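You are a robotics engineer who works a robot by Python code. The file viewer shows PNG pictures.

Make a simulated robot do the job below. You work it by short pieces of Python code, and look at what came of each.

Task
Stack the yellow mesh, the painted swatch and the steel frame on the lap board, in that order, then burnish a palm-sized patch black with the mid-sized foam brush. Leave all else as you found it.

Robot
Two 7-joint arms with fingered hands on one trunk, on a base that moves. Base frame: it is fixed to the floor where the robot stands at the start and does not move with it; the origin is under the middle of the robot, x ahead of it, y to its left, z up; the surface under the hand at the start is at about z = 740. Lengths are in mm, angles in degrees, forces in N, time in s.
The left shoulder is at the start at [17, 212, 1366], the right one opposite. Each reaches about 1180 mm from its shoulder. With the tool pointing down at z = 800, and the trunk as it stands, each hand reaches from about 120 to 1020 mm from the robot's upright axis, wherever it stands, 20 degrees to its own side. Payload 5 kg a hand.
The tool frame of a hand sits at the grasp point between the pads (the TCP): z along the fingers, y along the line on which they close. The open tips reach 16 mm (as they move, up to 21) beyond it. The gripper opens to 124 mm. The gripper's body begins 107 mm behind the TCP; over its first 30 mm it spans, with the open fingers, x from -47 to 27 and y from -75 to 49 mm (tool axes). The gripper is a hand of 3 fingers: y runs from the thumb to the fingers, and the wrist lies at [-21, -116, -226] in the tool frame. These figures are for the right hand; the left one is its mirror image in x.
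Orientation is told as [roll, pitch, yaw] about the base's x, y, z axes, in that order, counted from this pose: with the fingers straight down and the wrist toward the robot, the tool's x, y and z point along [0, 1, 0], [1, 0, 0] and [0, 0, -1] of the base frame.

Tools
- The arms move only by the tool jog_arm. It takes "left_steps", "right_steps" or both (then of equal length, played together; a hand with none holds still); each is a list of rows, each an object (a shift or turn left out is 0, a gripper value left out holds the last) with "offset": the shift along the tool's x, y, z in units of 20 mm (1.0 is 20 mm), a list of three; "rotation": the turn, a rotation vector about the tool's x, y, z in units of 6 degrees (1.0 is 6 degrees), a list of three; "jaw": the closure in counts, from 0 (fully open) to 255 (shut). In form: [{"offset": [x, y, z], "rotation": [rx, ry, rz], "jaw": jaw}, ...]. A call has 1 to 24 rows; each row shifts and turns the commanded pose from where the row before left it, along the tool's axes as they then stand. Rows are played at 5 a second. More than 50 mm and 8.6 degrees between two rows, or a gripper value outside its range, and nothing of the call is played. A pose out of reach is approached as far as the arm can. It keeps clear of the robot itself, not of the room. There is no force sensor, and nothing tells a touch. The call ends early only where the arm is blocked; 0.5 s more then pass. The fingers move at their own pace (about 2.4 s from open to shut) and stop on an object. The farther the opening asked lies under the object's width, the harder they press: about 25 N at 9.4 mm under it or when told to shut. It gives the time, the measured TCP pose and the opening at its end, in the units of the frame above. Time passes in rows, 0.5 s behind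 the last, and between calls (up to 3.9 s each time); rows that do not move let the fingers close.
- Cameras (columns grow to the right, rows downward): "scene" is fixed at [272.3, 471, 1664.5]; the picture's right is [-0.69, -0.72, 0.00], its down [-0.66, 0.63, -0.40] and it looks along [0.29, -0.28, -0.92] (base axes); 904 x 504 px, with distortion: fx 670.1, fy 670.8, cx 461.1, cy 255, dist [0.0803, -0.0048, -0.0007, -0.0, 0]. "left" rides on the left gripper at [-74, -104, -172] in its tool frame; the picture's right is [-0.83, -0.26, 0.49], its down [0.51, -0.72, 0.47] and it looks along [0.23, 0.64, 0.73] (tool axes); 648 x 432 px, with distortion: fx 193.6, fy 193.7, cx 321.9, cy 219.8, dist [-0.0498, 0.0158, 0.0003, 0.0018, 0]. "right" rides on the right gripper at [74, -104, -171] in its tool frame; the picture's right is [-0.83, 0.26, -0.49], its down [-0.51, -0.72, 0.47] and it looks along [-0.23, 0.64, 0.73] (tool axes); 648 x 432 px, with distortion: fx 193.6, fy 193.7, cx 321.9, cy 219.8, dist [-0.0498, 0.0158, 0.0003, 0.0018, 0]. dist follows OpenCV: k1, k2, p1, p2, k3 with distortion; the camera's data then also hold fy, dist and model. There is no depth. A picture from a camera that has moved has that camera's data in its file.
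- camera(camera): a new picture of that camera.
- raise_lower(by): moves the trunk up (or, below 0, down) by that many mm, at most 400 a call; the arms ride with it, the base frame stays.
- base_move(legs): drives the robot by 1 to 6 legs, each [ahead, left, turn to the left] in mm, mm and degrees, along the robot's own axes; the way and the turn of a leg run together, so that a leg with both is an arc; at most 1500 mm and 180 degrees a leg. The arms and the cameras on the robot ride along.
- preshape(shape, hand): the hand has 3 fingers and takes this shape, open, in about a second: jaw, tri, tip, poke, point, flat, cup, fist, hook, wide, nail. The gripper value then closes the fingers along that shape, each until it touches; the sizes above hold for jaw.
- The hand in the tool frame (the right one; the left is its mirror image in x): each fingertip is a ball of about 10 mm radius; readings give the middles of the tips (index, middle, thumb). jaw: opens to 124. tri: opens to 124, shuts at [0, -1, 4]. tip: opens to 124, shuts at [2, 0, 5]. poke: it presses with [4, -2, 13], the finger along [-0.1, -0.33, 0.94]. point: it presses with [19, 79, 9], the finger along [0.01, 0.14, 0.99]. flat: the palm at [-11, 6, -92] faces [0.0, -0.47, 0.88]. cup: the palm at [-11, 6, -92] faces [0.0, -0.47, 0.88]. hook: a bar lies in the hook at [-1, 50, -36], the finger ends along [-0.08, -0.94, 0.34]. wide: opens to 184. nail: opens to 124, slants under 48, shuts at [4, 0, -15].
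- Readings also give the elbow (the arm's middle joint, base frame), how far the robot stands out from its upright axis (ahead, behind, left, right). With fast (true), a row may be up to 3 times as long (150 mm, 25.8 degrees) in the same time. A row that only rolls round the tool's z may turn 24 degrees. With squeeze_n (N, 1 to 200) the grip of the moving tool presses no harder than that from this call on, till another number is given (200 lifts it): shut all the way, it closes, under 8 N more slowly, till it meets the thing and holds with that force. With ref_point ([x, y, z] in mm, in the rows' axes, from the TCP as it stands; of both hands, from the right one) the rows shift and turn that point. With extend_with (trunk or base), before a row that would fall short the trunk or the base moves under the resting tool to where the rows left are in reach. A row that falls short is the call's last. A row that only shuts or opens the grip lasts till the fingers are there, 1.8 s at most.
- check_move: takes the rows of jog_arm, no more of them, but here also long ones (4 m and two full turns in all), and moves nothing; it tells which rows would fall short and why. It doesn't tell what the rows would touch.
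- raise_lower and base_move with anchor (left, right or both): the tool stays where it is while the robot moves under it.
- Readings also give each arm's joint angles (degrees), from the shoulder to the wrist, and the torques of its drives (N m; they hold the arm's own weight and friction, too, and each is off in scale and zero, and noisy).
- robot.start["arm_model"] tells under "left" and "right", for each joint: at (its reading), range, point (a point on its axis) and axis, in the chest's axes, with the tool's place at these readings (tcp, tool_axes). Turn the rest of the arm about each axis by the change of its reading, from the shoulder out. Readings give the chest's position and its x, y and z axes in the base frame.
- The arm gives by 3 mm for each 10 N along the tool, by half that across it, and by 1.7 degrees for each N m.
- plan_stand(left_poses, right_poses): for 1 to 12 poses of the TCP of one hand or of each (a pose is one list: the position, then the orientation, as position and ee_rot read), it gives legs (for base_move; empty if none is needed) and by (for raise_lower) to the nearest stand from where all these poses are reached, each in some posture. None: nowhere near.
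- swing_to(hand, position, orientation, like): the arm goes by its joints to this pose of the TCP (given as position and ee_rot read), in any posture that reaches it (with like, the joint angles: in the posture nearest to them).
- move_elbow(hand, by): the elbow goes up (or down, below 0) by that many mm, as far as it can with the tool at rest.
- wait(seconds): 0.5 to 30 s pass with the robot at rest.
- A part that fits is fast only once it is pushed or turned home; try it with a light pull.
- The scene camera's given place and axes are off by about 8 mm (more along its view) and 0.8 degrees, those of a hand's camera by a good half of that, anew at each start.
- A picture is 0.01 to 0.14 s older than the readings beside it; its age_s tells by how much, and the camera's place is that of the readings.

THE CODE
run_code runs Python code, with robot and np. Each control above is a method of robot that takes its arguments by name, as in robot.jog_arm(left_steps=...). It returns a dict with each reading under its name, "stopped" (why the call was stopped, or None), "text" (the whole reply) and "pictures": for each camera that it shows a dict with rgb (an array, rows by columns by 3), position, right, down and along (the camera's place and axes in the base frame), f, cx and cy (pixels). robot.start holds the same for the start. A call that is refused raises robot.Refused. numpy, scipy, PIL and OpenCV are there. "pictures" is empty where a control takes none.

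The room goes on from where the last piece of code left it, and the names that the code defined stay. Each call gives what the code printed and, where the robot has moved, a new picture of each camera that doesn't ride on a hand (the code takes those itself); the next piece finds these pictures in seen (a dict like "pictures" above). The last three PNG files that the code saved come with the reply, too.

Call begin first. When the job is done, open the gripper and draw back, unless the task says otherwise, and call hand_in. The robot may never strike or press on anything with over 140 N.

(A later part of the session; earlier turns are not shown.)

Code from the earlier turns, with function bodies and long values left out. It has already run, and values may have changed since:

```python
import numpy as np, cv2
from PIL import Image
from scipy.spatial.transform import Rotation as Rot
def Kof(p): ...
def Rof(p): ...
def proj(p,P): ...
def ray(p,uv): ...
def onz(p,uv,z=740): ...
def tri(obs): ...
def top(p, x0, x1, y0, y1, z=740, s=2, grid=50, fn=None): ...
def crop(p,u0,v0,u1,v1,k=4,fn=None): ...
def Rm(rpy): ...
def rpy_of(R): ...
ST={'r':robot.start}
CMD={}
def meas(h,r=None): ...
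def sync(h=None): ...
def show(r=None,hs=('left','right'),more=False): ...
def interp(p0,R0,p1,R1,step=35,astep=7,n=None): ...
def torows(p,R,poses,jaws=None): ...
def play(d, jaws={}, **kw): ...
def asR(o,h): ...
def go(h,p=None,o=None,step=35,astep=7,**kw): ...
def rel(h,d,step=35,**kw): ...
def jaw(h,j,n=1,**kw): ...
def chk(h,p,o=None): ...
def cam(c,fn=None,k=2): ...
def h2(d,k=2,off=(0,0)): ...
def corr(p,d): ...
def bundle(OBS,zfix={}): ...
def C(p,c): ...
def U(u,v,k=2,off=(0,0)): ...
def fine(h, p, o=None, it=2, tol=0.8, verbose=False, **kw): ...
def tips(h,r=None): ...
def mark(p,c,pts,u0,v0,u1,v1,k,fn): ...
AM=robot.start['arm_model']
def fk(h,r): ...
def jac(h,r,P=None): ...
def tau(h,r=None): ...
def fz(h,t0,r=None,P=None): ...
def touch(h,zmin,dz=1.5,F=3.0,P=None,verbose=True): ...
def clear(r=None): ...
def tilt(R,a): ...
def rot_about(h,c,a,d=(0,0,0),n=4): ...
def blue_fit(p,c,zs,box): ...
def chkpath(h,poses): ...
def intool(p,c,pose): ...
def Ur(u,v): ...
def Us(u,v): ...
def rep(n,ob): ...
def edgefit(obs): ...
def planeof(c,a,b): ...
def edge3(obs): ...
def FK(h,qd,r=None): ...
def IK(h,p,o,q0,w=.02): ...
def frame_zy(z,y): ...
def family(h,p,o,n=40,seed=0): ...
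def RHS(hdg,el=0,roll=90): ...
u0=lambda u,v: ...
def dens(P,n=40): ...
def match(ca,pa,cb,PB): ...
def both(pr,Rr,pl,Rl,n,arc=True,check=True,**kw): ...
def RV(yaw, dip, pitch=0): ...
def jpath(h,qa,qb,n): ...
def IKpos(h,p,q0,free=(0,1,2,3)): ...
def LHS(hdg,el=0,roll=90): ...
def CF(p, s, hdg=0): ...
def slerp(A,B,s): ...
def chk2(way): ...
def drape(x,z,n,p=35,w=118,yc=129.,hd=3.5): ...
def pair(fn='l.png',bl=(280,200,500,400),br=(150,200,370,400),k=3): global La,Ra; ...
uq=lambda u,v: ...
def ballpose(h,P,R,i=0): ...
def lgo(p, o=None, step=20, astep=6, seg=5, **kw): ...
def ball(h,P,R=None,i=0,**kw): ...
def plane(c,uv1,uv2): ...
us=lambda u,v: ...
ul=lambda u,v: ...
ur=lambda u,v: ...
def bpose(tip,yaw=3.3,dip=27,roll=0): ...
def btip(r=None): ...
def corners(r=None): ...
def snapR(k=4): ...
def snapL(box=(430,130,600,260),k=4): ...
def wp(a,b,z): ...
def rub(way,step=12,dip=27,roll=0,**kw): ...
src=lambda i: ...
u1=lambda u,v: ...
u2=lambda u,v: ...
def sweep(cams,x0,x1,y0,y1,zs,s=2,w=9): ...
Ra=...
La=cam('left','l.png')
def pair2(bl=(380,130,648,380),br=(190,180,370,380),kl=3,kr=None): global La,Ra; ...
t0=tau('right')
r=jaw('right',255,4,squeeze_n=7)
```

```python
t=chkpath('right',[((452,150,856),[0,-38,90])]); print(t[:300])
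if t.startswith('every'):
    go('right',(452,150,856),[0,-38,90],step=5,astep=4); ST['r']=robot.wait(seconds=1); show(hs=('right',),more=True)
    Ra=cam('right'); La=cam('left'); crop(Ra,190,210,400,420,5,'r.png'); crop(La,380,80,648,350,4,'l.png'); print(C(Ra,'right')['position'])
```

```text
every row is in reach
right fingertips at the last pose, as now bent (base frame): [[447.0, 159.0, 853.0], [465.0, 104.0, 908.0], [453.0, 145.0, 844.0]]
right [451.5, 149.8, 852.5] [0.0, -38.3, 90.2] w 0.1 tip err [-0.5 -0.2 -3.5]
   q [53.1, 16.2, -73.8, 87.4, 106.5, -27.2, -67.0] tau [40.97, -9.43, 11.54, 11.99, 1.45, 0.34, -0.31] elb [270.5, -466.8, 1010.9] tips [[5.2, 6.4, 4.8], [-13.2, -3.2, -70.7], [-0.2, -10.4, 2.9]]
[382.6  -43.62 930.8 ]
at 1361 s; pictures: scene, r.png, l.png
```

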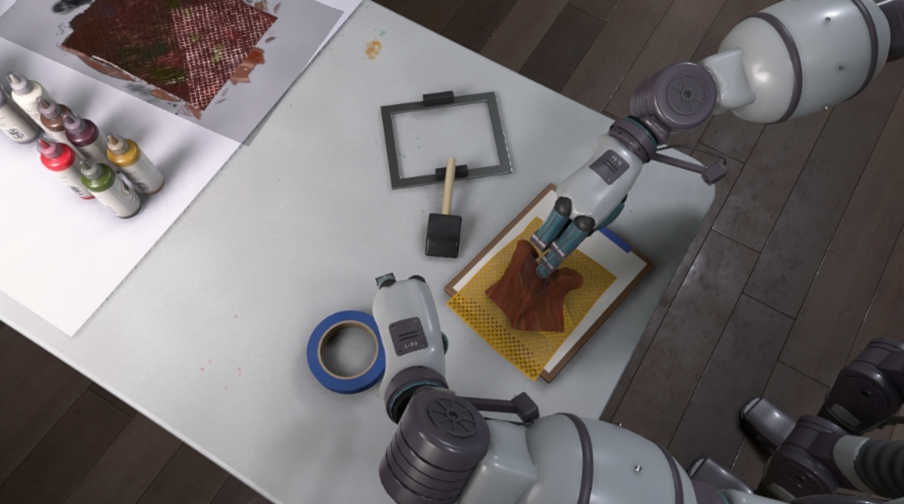

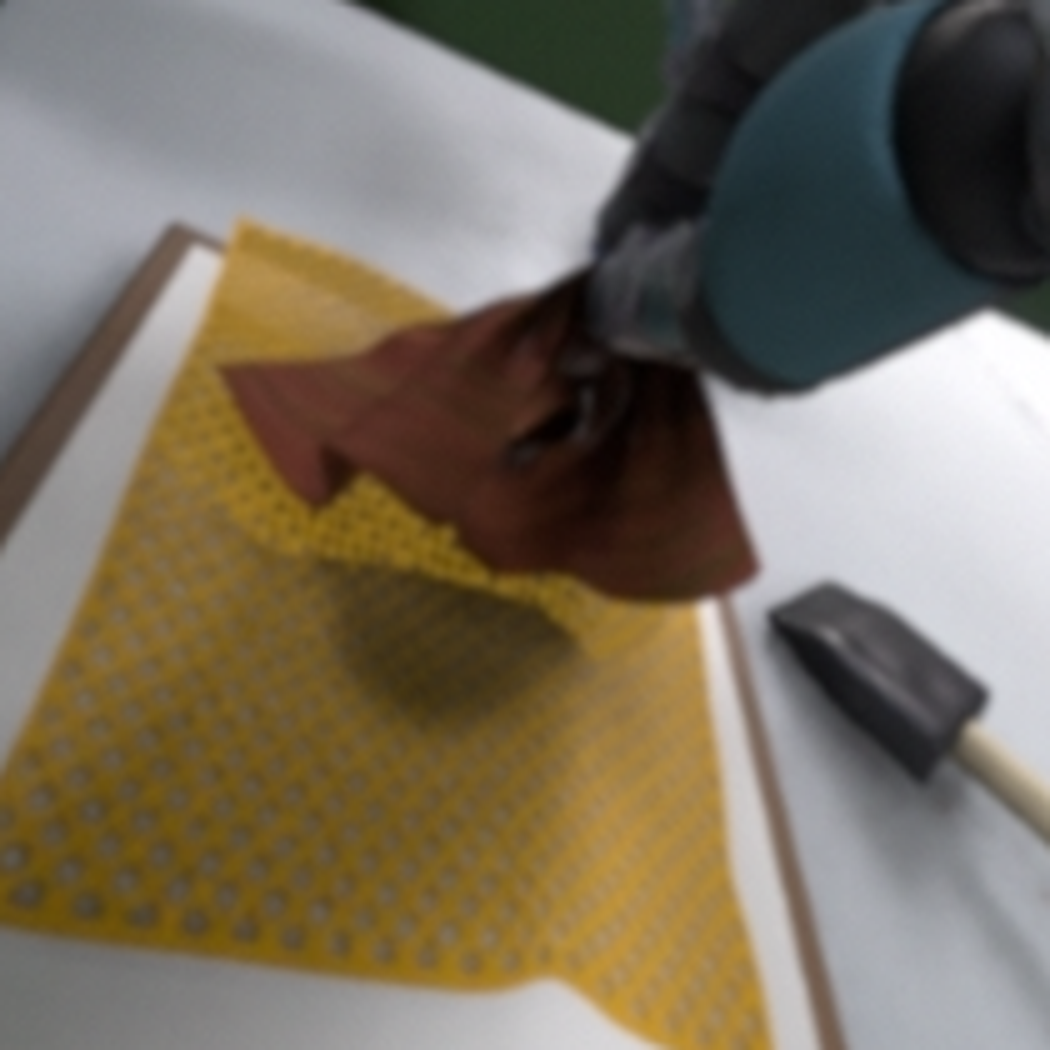

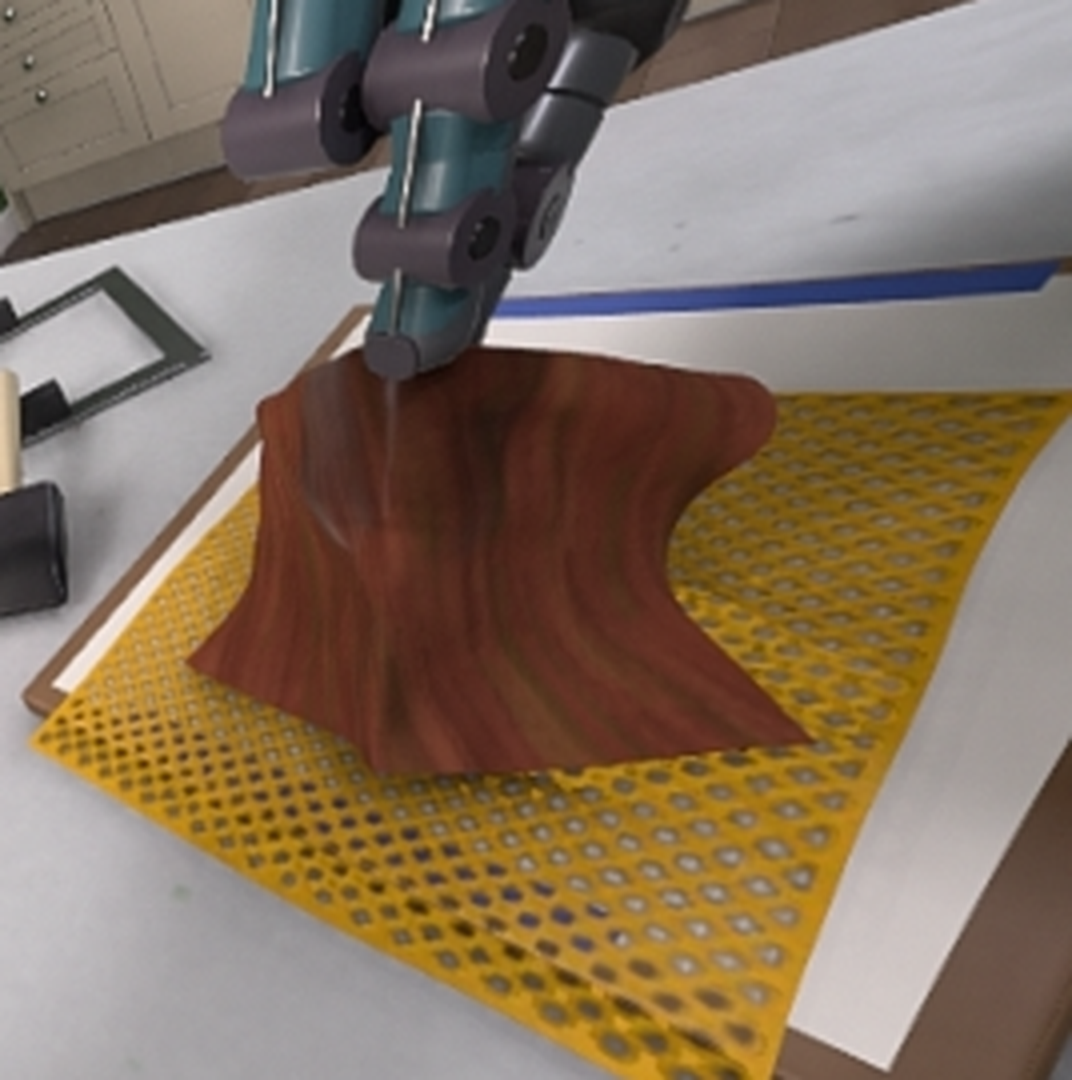

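```python
way=[((455,150,880),[0,0,90]),((520,130,950),[0,0,70]),((560,130,980),[0,0,20])]
t=chkpath('right',way); print(t[:300])
if t.startswith('every'):
    go('right',*way[0],step=6,astep=4); Image.fromarray(pair2(bl=(380,60,648,330),br=(170,180,400,410))).save('a.png')
    go('right',*way[1],step=8,astep=4); go('right',*way[2],step=8,astep=4); ST['r']=robot.wait(seconds=1); show(more=True); clear()
    La=cam('left','l.png'); Ra=cam('right'); crop(Ra,190,200,400,410,5,'r.png')
```

```text
every row is in reach
right fingertips at the last pose, as now bent (base frame): [[564.0, 137.0, 973.0], [562.0, 117.0, 1049.0], [550.0, 126.0, 974.0]]
left [518.0, 327.8, 850.1] [-0.4, -19.7, -24.8] w 10.7 jaw err [-2.  -2.2  0.1]
   q [15.3, 13.4, 35.9, 100.8, 56.4, -77.8, -54.2] tau [14.85, 18.31, 1.39, 13.68, 1.32, 0.77, 0.11] elb [9.2, 184.3, 898.0] tips [[-9.1, 14.1, 4.7], [14.0, 14.3, 4.6], [-0.7, -15.7, 2.9]]
right [560.0, 130.9, 979.0] [0.2, -0.1, 20.3] w 0.1 tip err [ 0.   0.9 -1. ]
   q [83.9, 4.5, -88.4, 93.1, 36.9, -77.5, 71.3] tau [49.71, -8.58, 15.28, 5.02, -1.56, 0.09, -0.4] elb [408.5, -373.8, 1204.8] tips [[5.2, 3.9, 4.9], [-13.2, -3.2, -70.7], [-2.7, -10.0, 3.6]]
left elbow [  9.2 184.3 898. ]  right elbow [ 408.5 -373.8 1204.8]
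at 1371 s; pictures: scene, a.png, l.png, r.png
```

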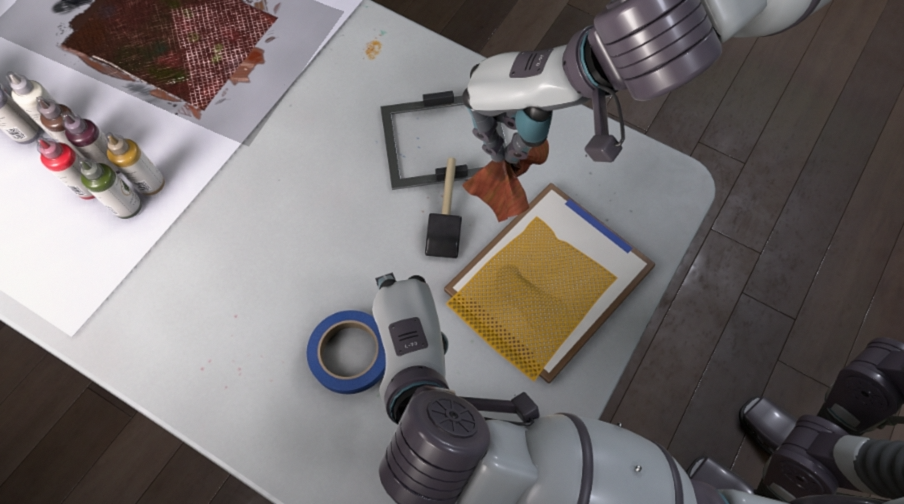

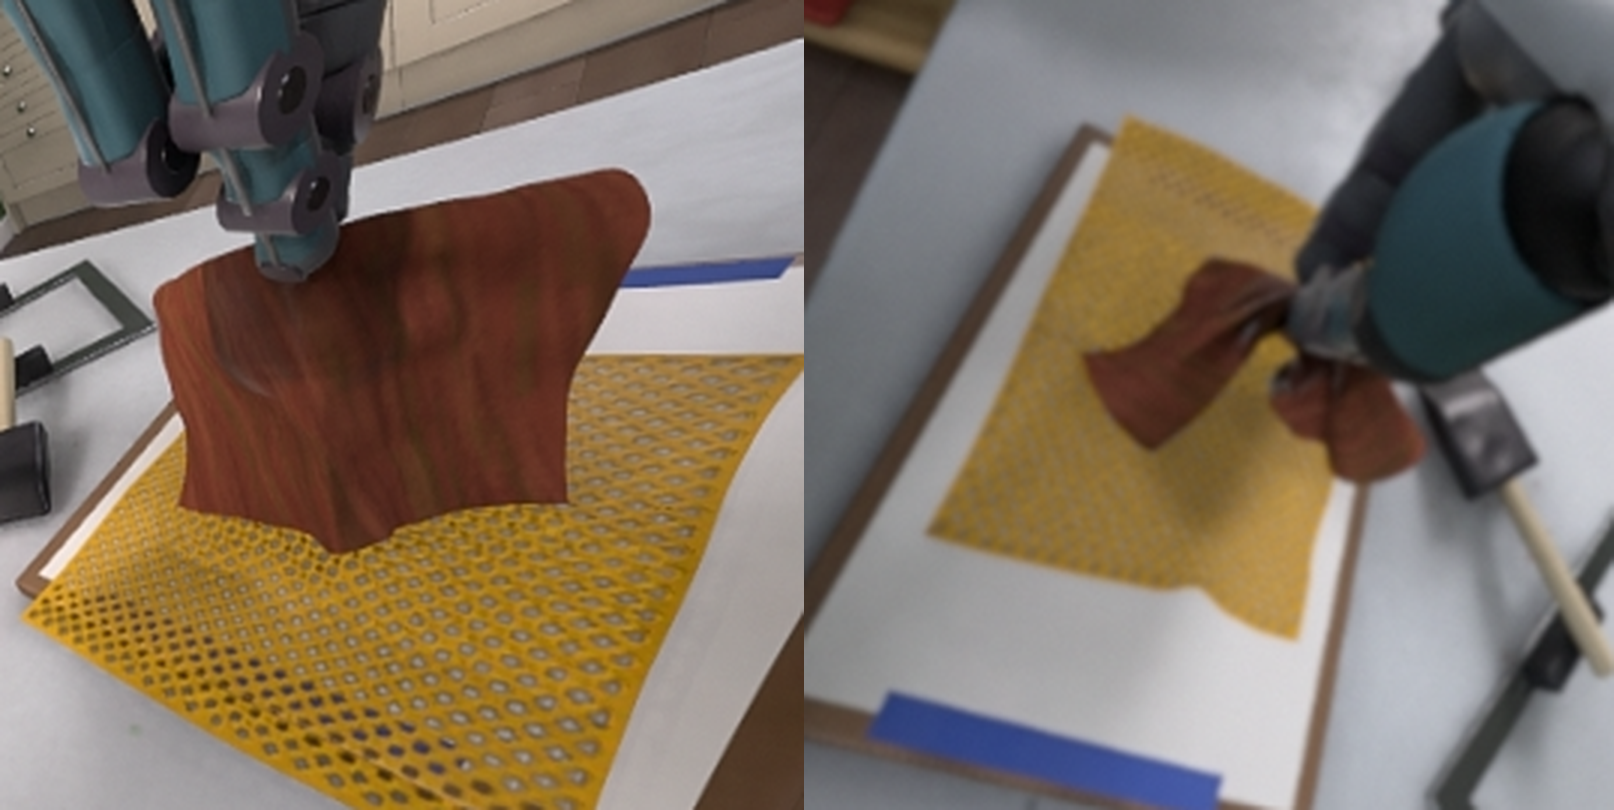

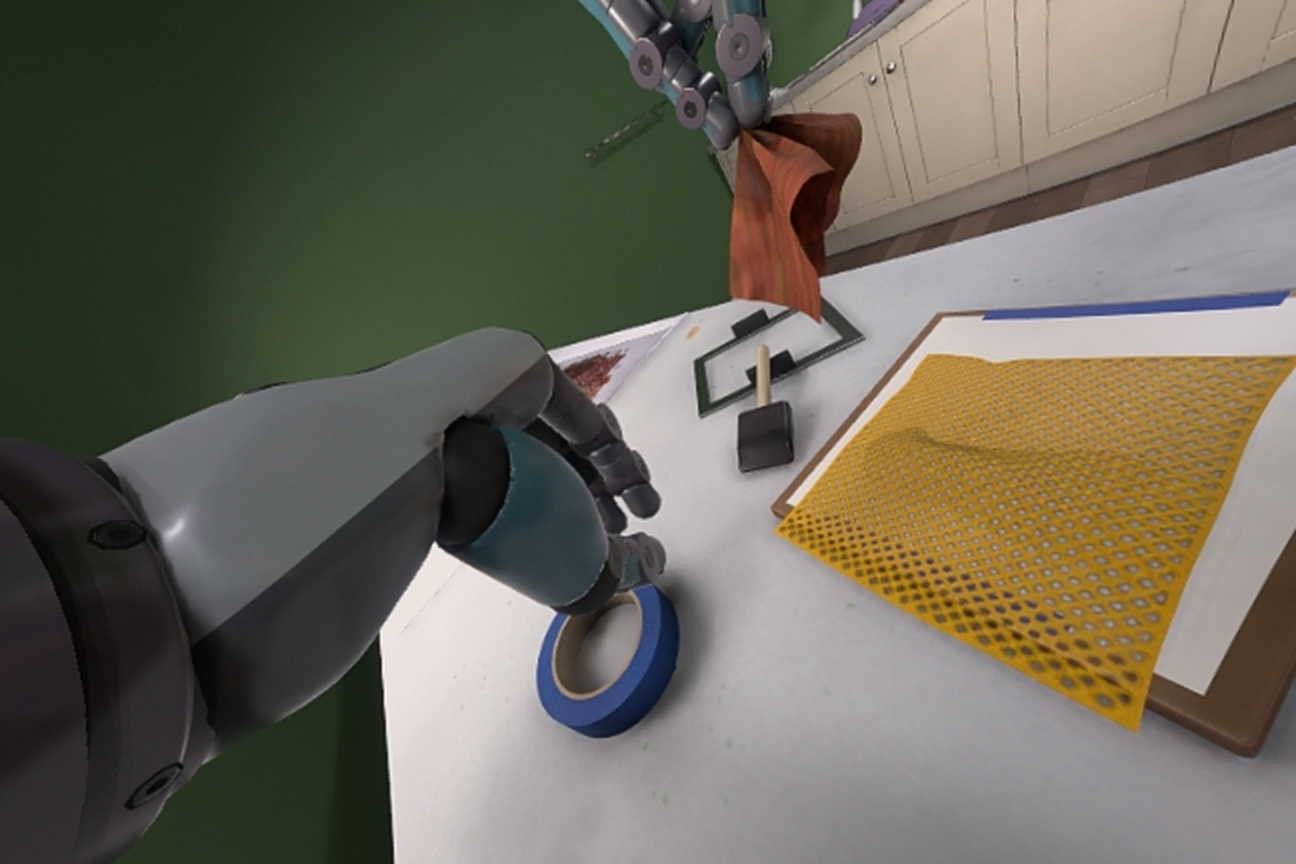

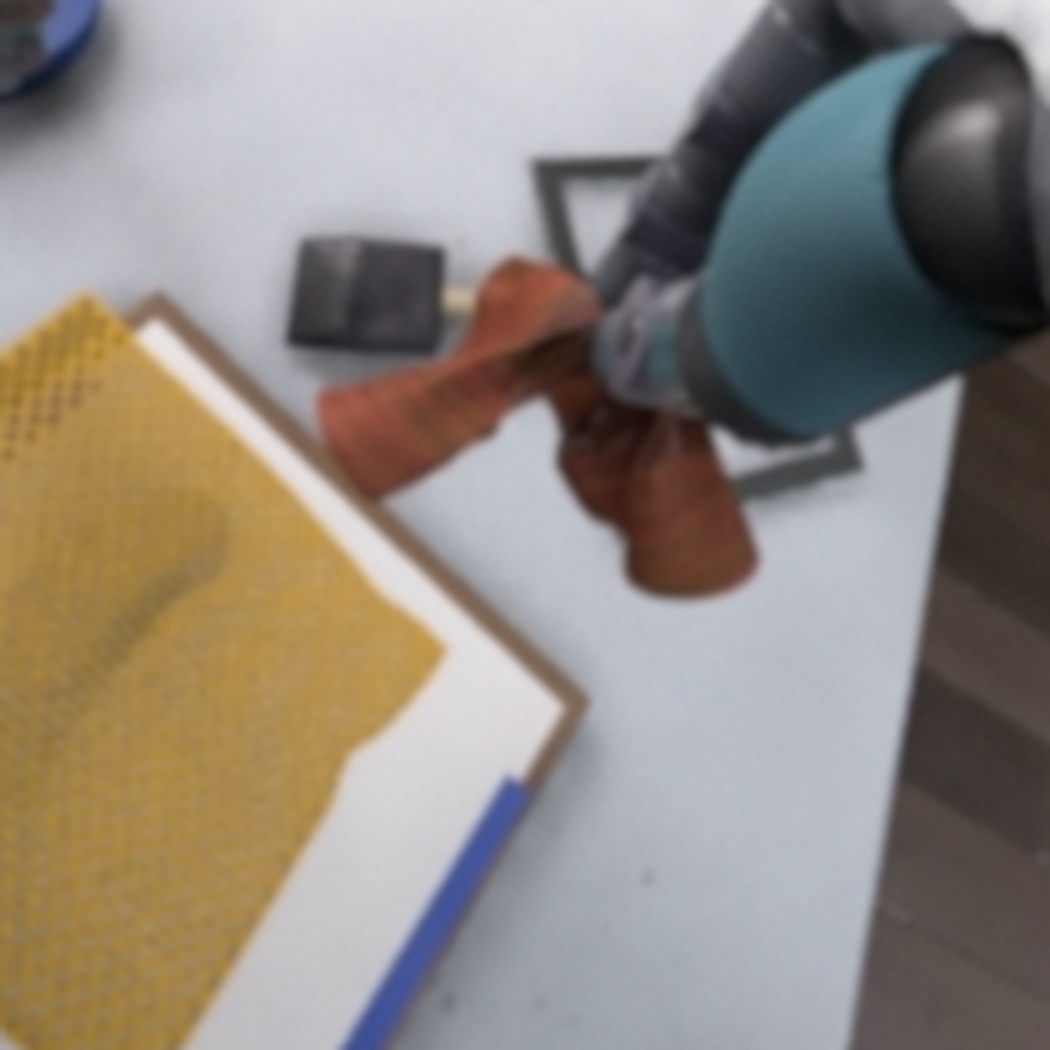

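```python
r=both((560,110,965),[0,0,0],(480,250,860),[0,-38,-8],8,arc=False); show(more=True); clear()
La=cam('left','l.png'); cl=C(La,'left'); print(cl['position']); u=proj(cl,meas('right')[0]+[0,0,-55])[0].astype(int); ol=(max(0,min(u[0]-75,648-150)),max(0,min(u[1]-75,432-150))); print(u,ol); crop(La,ol[0],ol[1],ol[0]+150,ol[1]+150,7,'a.png');
```

```text
left [478.4, 246.6, 861.1] [0.1, -37.5, -7.9] w 10.7 jaw err [-1.6 -3.4  1.1]
   q [-2.1, 3.5, 30.4, 116.2, 59.6, -45.5, -49.1] tau [4.65, 10.95, 1.18, 14.59, 1.14, 1.02, 0.14] elb [-133.0, 104.2, 888.8] tips [[-9.1, 14.1, 4.7], [14.0, 14.3, 4.6], [-0.7, -15.7, 2.9]]
right [558.1, 110.8, 963.9] [0.2, -0.2, 0.2] w 0.1 tip err [-1.9  0.8 -1.1]
   q [81.4, 2.4, -88.1, 92.4, 32.0, -90.5, 88.0] tau [47.91, -10.74, 14.75, 5.7, -1.74, -0.08, -0.35] elb [400.8, -353.6, 1185.1] tips [[5.2, 3.9, 4.9], [-13.2, -3.2, -70.7], [-2.7, -10.0, 3.6]]
left elbow [-133.   104.2  888.8]  right elbow [ 400.8 -353.6 1185.1] 
[289.22 196.7  937.29]
[381 161] (np.int64(306), np.int64(86))
at 1374 s; pictures: scene, l.png, a.png
```

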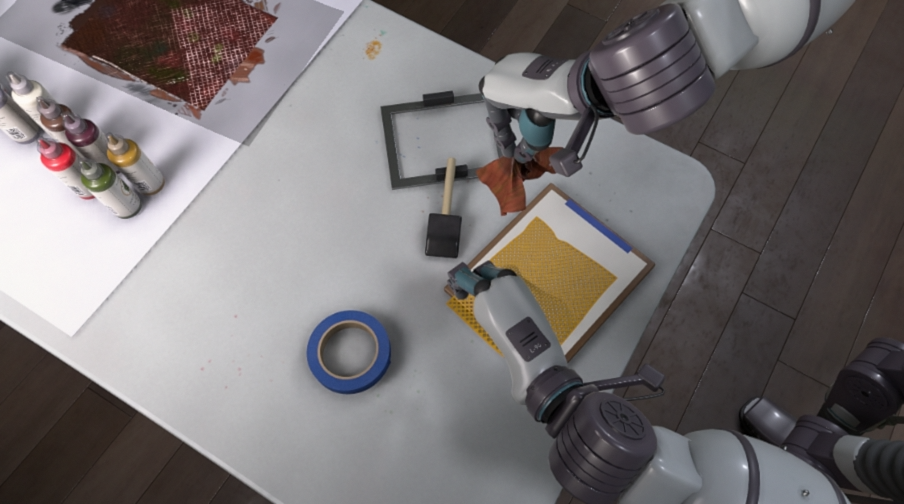

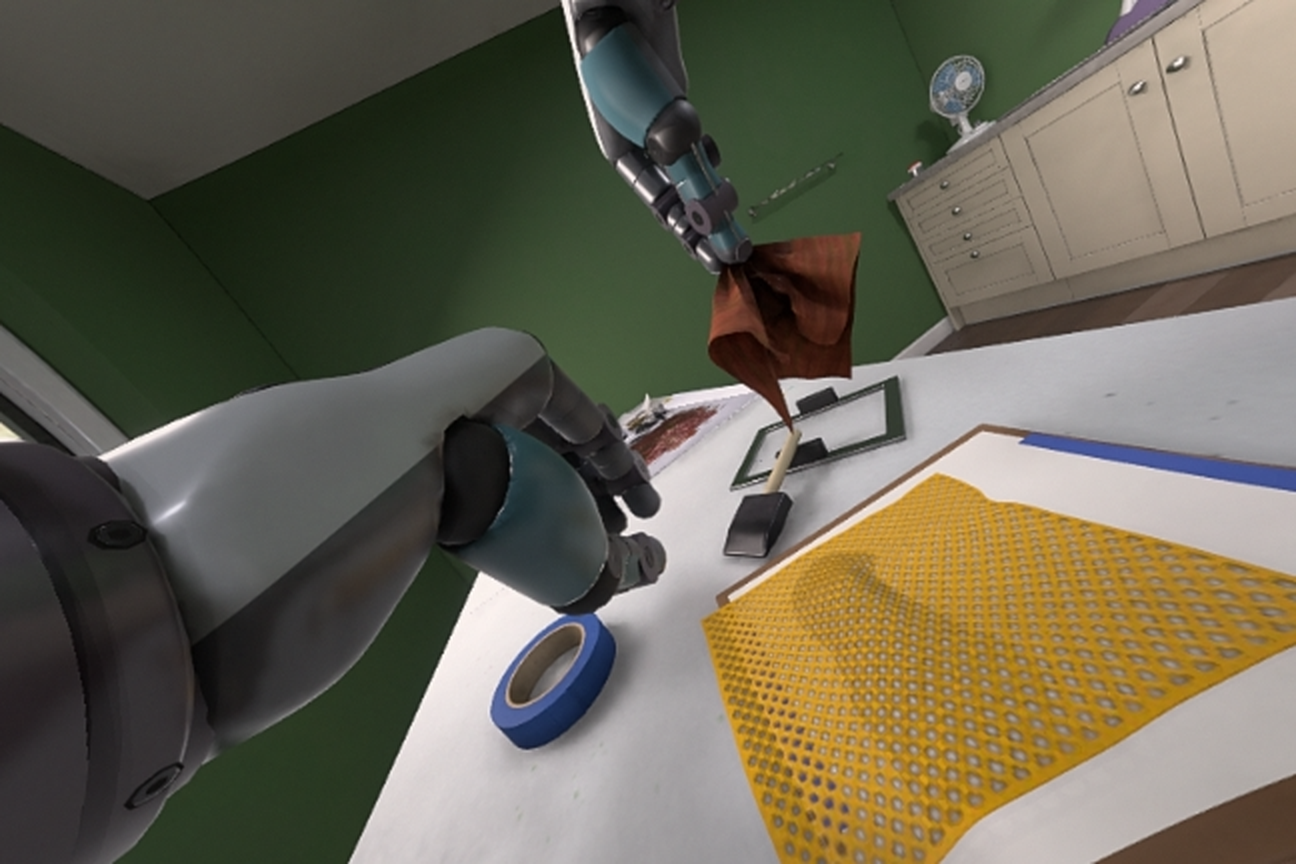

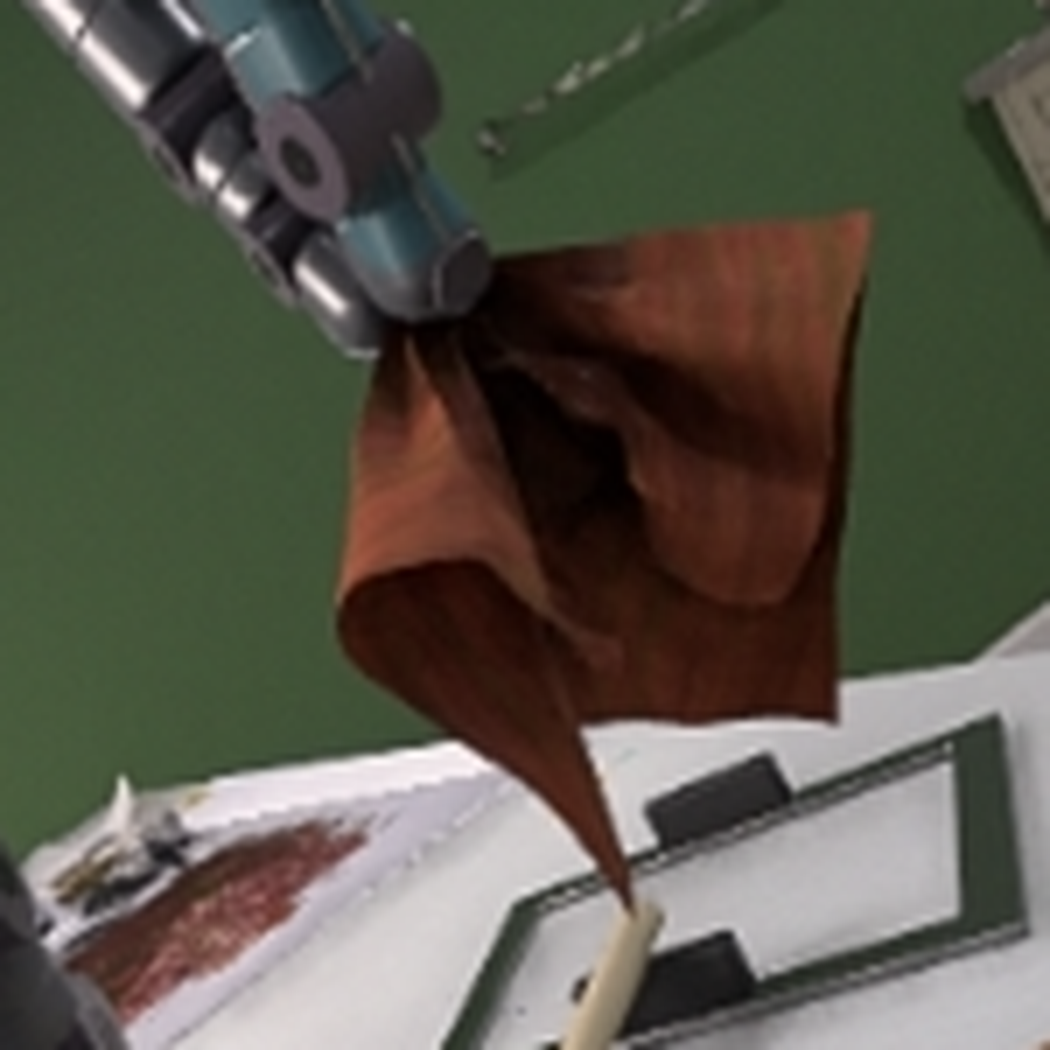

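```python
print(np.round(AM['left']['range'],0).tolist())
def ikpath(h,poses,q0=None,n=6):
    q=np.array(ST['r'][h+'_joint angles']) if q0 is None else q0; cur=CMD[h]
    for p,o in poses:
        R=asR(o,h)
        for pp,RR in interp(*cur,np.array(p,float),R,n=n): q,e,pt=IK(h,pp,RR,q)
        cur=(np.array(p,float),R); print(np.round(p),'q',np.round(q),'e',round(e,1),'elb',np.round(pt[3]),'wr',np.round(pt[5]))
    return q
for hd_,P in ((-35,(590,170,910)),(-55,(610,170,910)),(-20,(600,170,930))):
    R=LHS(hd_,-5,85); print('hd',hd_,np.round(R[:,1],2),np.round(R[:,2],2))
    ikpath('left',[((520,250,900),slerp(CMD['left'][1],R,.5)),(P,R),((640,200,1050),CF(35,-18)),((408,188,788),CF(43,-18))])
    print(chkpath('left',[((520,250,900),slerp(CMD['left'][1],R,.5)),(P,R),((640,200,1050),CF(35,-18))])[:200])
```

```text
[[-66.0, 170.0], [-23.0, 147.0], [-147.0, 147.0], [2.0, 144.0], [-164.0, 164.0], [-115.0, 115.0], [-172.0, 172.0]]
hd -35 [0.58 0.81 0.09] [ 0.82 -0.57 -0.09]
[520 250 900] q [  6.  -3.  38. 110.  70. -47. -24.] e 0.0 elb [-69.  53. 878.] wr [279. 319. 945.]
[590 170 910] q [ 15. -19.  40. 105.  67. -40.   1.] e 0.0 elb [  2. -80. 899.] wr [339. 207. 898.]
[ 640  200 1050] q [ 24.  12.  22. 114.  45. -63. -14.] e 0.0 elb [ 80. 164. 907.] wr [ 426.  290. 1154.]
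[408 188 788] q [-10.  -3.  32. 110.  88. -46. -69.] e 0.0 elb [-195.   48.  901.] wr [182. 278. 861.]
every row is in reach
left fingertips at the last pose, as now bent (base frame): [[655.0, 189.0, 1056.0], [659.0, 211.0, 1050.0], [631.0, 198.0, 1038.0]]
hd -55 [0.82 0.57 0.09] [ 0.57 -0.82 -0.09]
[520 250 900] q [  7.   4.  36. 107.  73. -55. -22.] e 0.0 elb [-60. 112. 881.] wr [298. 359. 960.]
[610 170 910] q [ 17.  -4.  35.  95.  78. -54.   2.] e 0.0 elb [ 23.  38. 882.] wr [387. 291. 898.]
[ 640  200 1050] q [ 22.  15.  20. 114.  46. -61. -11.] e 0.0 elb [ 69. 189. 911.] wr [ 426.  290. 1154.]
[408 188 788] q [-11.   0.  29. 110.  90. -42. -69.] e 0.0 elb [-209.   73.  907.] wr [182. 278. 861.]
every row is in reach
left fingertips at the last pose, as now bent (base frame): [[655.0, 189.0, 1056.0], [659.0, 211.0, 1050.0], [630.0, 198.0, 1038.0]]
hd -20 [0.35 0.93 0.09] [ 0.94 -0.34 -0.09]
[520 250 900] q [  6.  -8.  39. 112.  68. -40. -27.] e 0.0 elb [-70.   8. 880.] wr [270. 287. 933.]
[600 170 930] q [ 12. -23.  33. 109.  53. -21.  11.] e 0.0 elb [ -14. -115.  909.] wr [348. 141. 918.]
[ 640  200 1050] q [ 21.  19.  17. 114.  47. -57.  -7.] e 0.0 elb [ 57. 220. 919.] wr [ 426.  290. 1154.]
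[408 188 788] q [-13.   4.  25. 110.  93. -37. -70.] e 0.0 elb [-222.  104.  914.] wr [182. 278. 861.]
left hand would fall short: row 2 (row 2: the arm would meet the robot's body; short by 9.0 mm and 3.0 degrees; another posture of the arm reaches the last pose; with extend_with the robot looks for a
at 1374 s; pictures: scene
```

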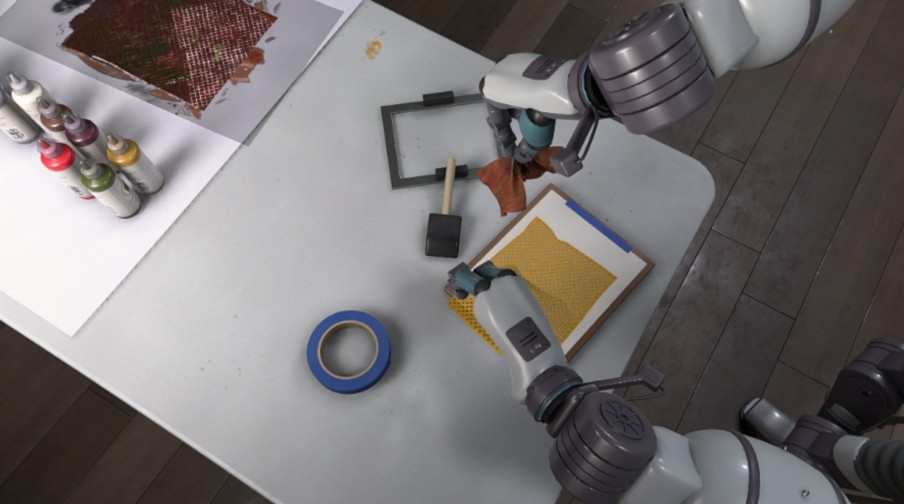

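```python
RLs=LHS(-55,-5,85)
ST['r']=robot.preshape(shape='tip',hand='left'); 
r=both((620,110,1010),[0,0,35],(530,260,910),slerp(CMD['left'][1],RLs,.55),12,arc=False)
r=play({'left':interp(*CMD['left'],np.array([562,226,928.]),RLs,n=8)},{'left':[195]*8}); show(more=True); clear()
La=cam('left','l.png'); Ra=cam('right'); Sa=cam('scene'); cl,cr,cs=C(La,'left'),C(Ra,'right'),C(Sa,'scene')
def zoom(p,c,P,hw=60,k=8,fn=None):
    u=proj(C(p,c),P)[0].astype(int); H,W=p['rgb'].shape[:2]; o=(int(max(0,min(u[0]-hw,W-2*hw))),int(max(0,min(u[1]-hw,H-2*hw)))); crop(p,o[0],o[1],o[0]+2*hw,o[1]+2*hw,k,fn); print(c,o,k); return lambda a,b:U(a,b,k,o)
Pc=meas('right')[0]+[0,10,-60]
ul=zoom(La,'left',Pc,70,7,'a.png'); us=zoom(Sa,'scene',Pc,70,7,'b.png'); ur=zoom(Ra,'right',Pc,70,7,'c.png')
```

```text
left [563.8, 223.5, 927.9] [-85.0, -4.4, 34.8] w 35.3 tip err [ 1.8 -2.5 -0.1]
   q [5.7, 11.5, 25.4, 99.2, 92.1, -41.5, 7.1] tau [11.14, 15.43, 1.94, 15.4, 1.02, 0.46, -0.02] elb [-65.0, 166.2, 890.4] tips [[-1.4, 25.0, 5.0], [13.2, -4.0, -57.2], [-0.2, -26.8, 3.4]]
right [619.9, 109.6, 1008.0] [0.4, 0.0, 35.0] w 0.1 tip err [-0.1 -0.4 -2. ]
   q [87.2, 8.1, -86.2, 87.3, 48.1, -64.6, 49.6] tau [54.12, -7.62, 15.74, 5.21, -0.97, 0.52, -0.35] elb [417.7, -398.6, 1234.3] tips [[5.2, 3.9, 4.9], [-13.2, -3.2, -70.7], [-2.7, -10.0, 3.6]]
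left elbow [-65.  166.2 890.4]  right elbow [ 417.7 -398.6 1234.3] 
left (306, 218) 7
scene (404, 59) 7
right (225, 198) 7
at 1381 s; pictures: scene, a.png, b.png, c.png
```

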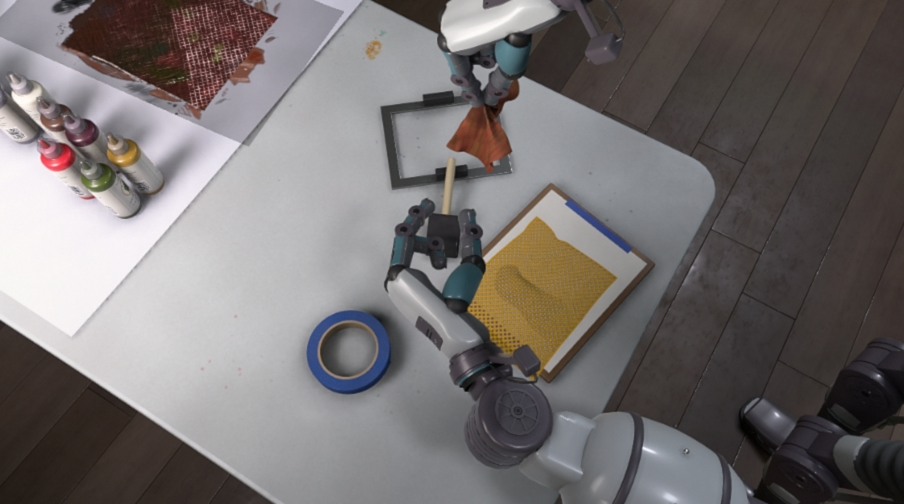

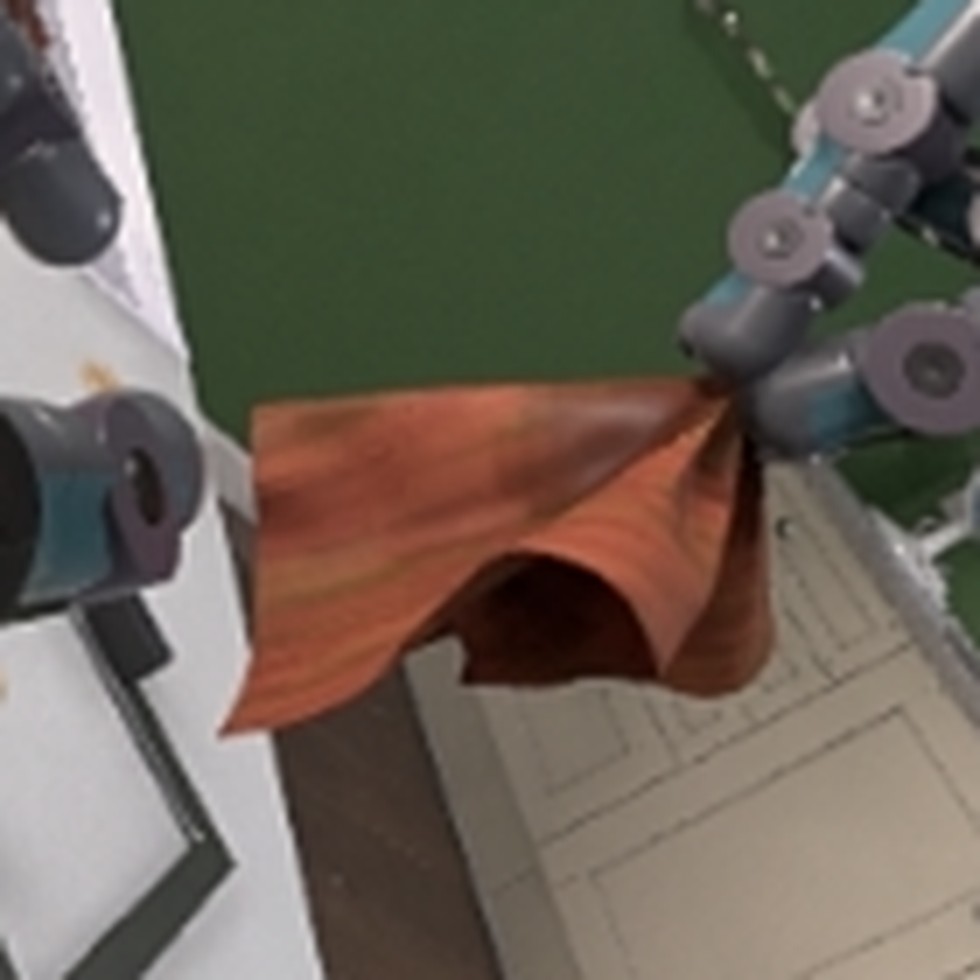

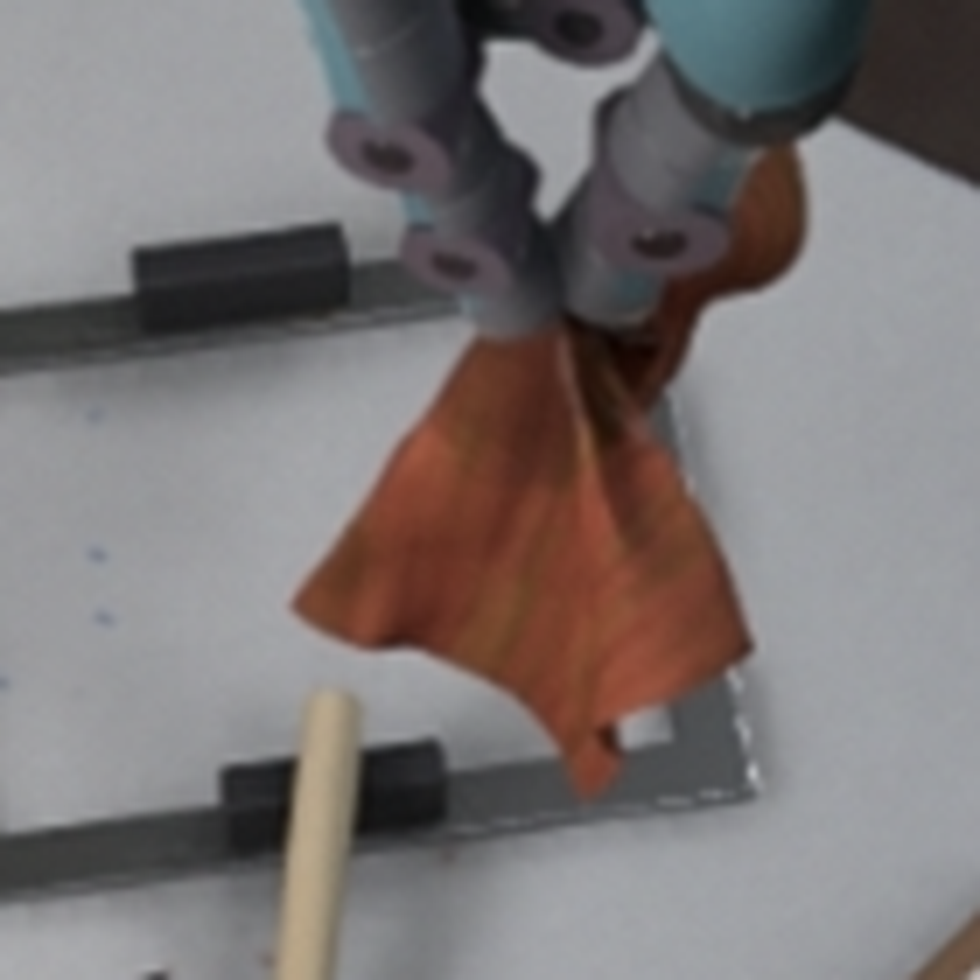

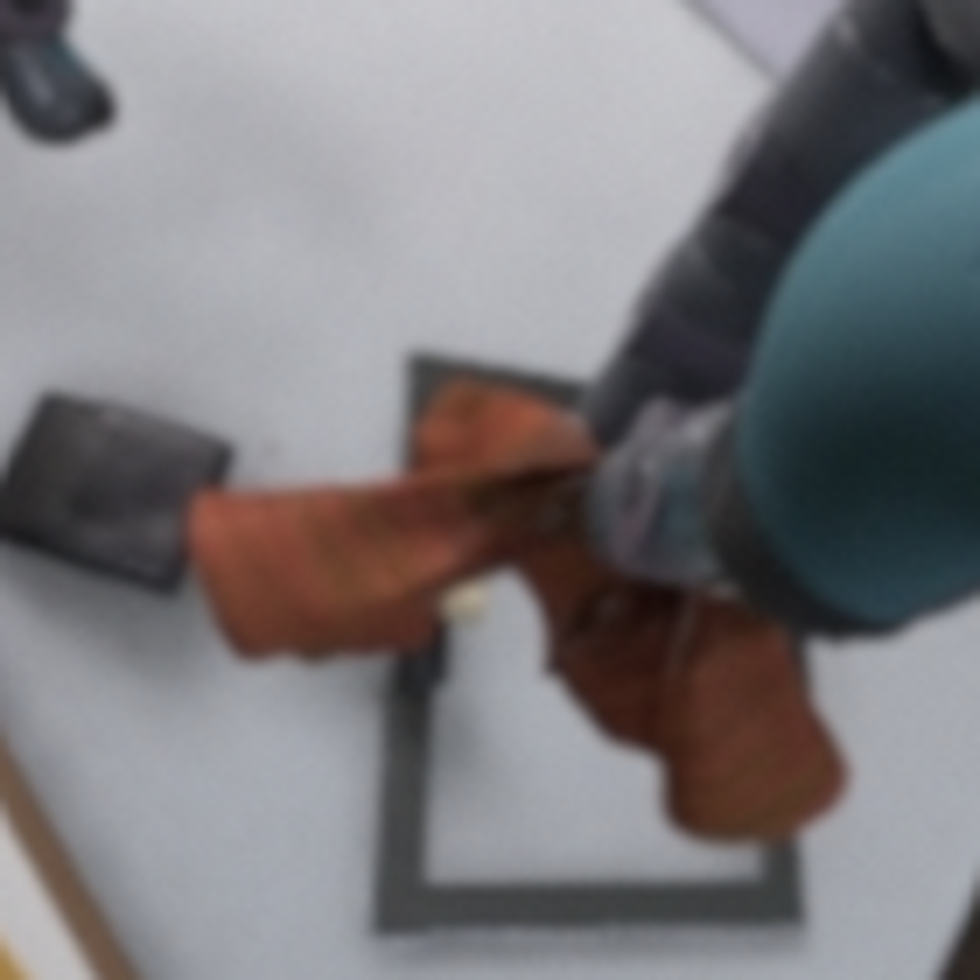

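```python
NLc,e=tri([(cl,ul(220,735)),(cs,us(587,800))]); print('NL',NLc.round(1),e)
print('left mid',tri([(cl,ul(253,408)),(cs,us(292,605))]))
EL=[ul(*p) for p in dens([(220,735),(243,690),(252,640),(256,560),(255,470),(253,408)],20)]
for Xm,e in match(cs,[us(*p) for p in [(565,758),(530,706),(480,674),(420,650),(370,648)]],cl,EL): print('Ledge',np.round(Xm,1),round(e,2),round(np.linalg.norm(Xm-NLc)),np.round((Xm-NLc)/np.linalg.norm(Xm-NLc),2))
EL=[ul(*p) for p in dens([(220,735),(290,727),(350,695),(400,655),(460,590),(520,552),(590,565),(640,620),(665,678)],20)]
for Xm,e in match(cs,[us(*p) for p in [(612,782),(618,762),(600,735),(620,712),(690,680),(750,650)]],cl,EL): print('Nedge',np.round(Xm,1),round(e,2),round(np.linalg.norm(Xm-NLc)),np.round((Xm-NLc)/np.linalg.norm(Xm-NLc),2))
```

```text
NL [592.4 124.3 880. ] [array([1. , 1.5]), array([-1.7,  0.3])]
left mid (array([647.49, 148.65, 910.79]), [array([1.1, 1.2]), array([-1.8,  0.7])])
Ledge [604.1 116.4 872.8] 1.01 16 [ 0.74 -0.5  -0.46]
Ledge [615.9 113.  874.3] 0.0 27 [ 0.88 -0.42 -0.21]
Ledge [623.6 119.2 883.7] 0.0 32 [ 0.98 -0.16  0.12]
Ledge [631.9 127.3 891.6] 0.0 41 [0.96 0.07 0.28]
Ledge [635.1 137.4 899.7] 0.0 49 [0.87 0.27 0.4 ]
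Nedge [557.8 153.9 963.5] 0.0 95 [-0.36  0.31  0.88]
Nedge [559.5 150.8 964.4] 0.0 94 [-0.35  0.28  0.89]
Nedge [588.2 123.5 908.2] 0.0 29 [-0.15 -0.03  0.99]
Nedge [566.4 143.3 963.9] 0.14 90 [-0.29  0.21  0.93]
Nedge [561.  132.3 968. ] 0.17 94 [-0.33  0.09  0.94]
Nedge [559.7 119.8 965.2] 0.94 91 [-0.36 -0.05  0.93]
at 1381 s; pictures: none, as the robot has not moved
```

```python
RLs=LHS(-46,-3,86)
PRa=meas('right')[0]; Qz=Rot.from_euler('z',-42,degrees=True).as_matrix(); PRb=np.array([625,115,1030.])
NLp=PRb+Qz@(NLc-PRa); ue=np.array([np.cos(np.radians(-42)),np.sin(np.radians(-42)),0]); PINc=NLp+22*ue+[0,0,24]; print(NLp.round(1),PINc.round(1))
t=chk2([(PRb,Rm([0,0,-7]),PINc-60*RLs[:,2],RLs),(PRb,Rm([0,0,-7]),PINc,RLs)]); print(t[:300])
if t.startswith('every'):
    both(PRb,[0,0,-7],PINc-62*RLs[:,2],RLs,10,arc=False); ST['r']=robot.wait(seconds=.5); show(more=True); clear()
    La=cam('left'); Ra=cam('right'); Sa=cam('scene'); cl,cr,cs=C(La,'left'),C(Ra,'right'),C(Sa,'scene')
    Pc=NLp+[0,0,45]
    ul=zoom(La,'left',Pc,65,7,'a.png'); us=zoom(Sa,'scene',Pc,65,7,'b.png'); ur=zoom(Ra,'right',Pc,65,7,'c.png')
```

```text
[614.4 144.3 902. ] [630.7 129.5 926. ]
every row is in reach
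left fingertips at the last pose, as now bent (base frame): [[653.0, 141.0, 929.0], [589.0, 167.0, 916.0], [616.0, 107.0, 924.0]]
right fingertips at the last pose, as now bent (base frame): [[629.0, 120.0, 1023.0], [620.0, 102.0, 1099.0], [614.0, 113.0, 1024.0]]
left [589.3, 171.5, 928.4] [-86.3, -3.7, 43.8] w 26.8 tip err [ 1.6 -2.6 -0.8]
   q [3.1, 12.4, 14.2, 103.4, 83.2, -21.0, 17.2] tau [10.49, 12.38, 2.71, 15.18, 0.45, 0.6, -0.1] elb [-82.8, 168.2, 892.3] tips [[-2.0, 23.3, 4.5], [13.2, -4.0, -57.2], [-0.4, -26.0, 4.5]]
right [624.7, 115.3, 1027.1] [0.1, 0.1, -6.5] w 0.1 tip err [-0.3  0.3 -2.9]
   q [86.9, -1.0, -84.5, 82.9, 37.2, -92.3, 87.0] tau [52.2, -9.36, 15.43, 4.44, -1.74, -0.12, -0.34] elb [414.8, -325.1, 1234.3] tips [[4.6, 3.2, 4.8], [-13.2, -3.2, -70.7], [-2.7, -10.0, 3.6]]
left elbow [-82.8 168.2 892.3]  right elbow [ 414.8 -325.1 1234.3] 
left (280, 202) 7
scene (398, 78) 7
right (207, 213) 7
at 1385 s; pictures: scene, a.png, b.png, c.png
```

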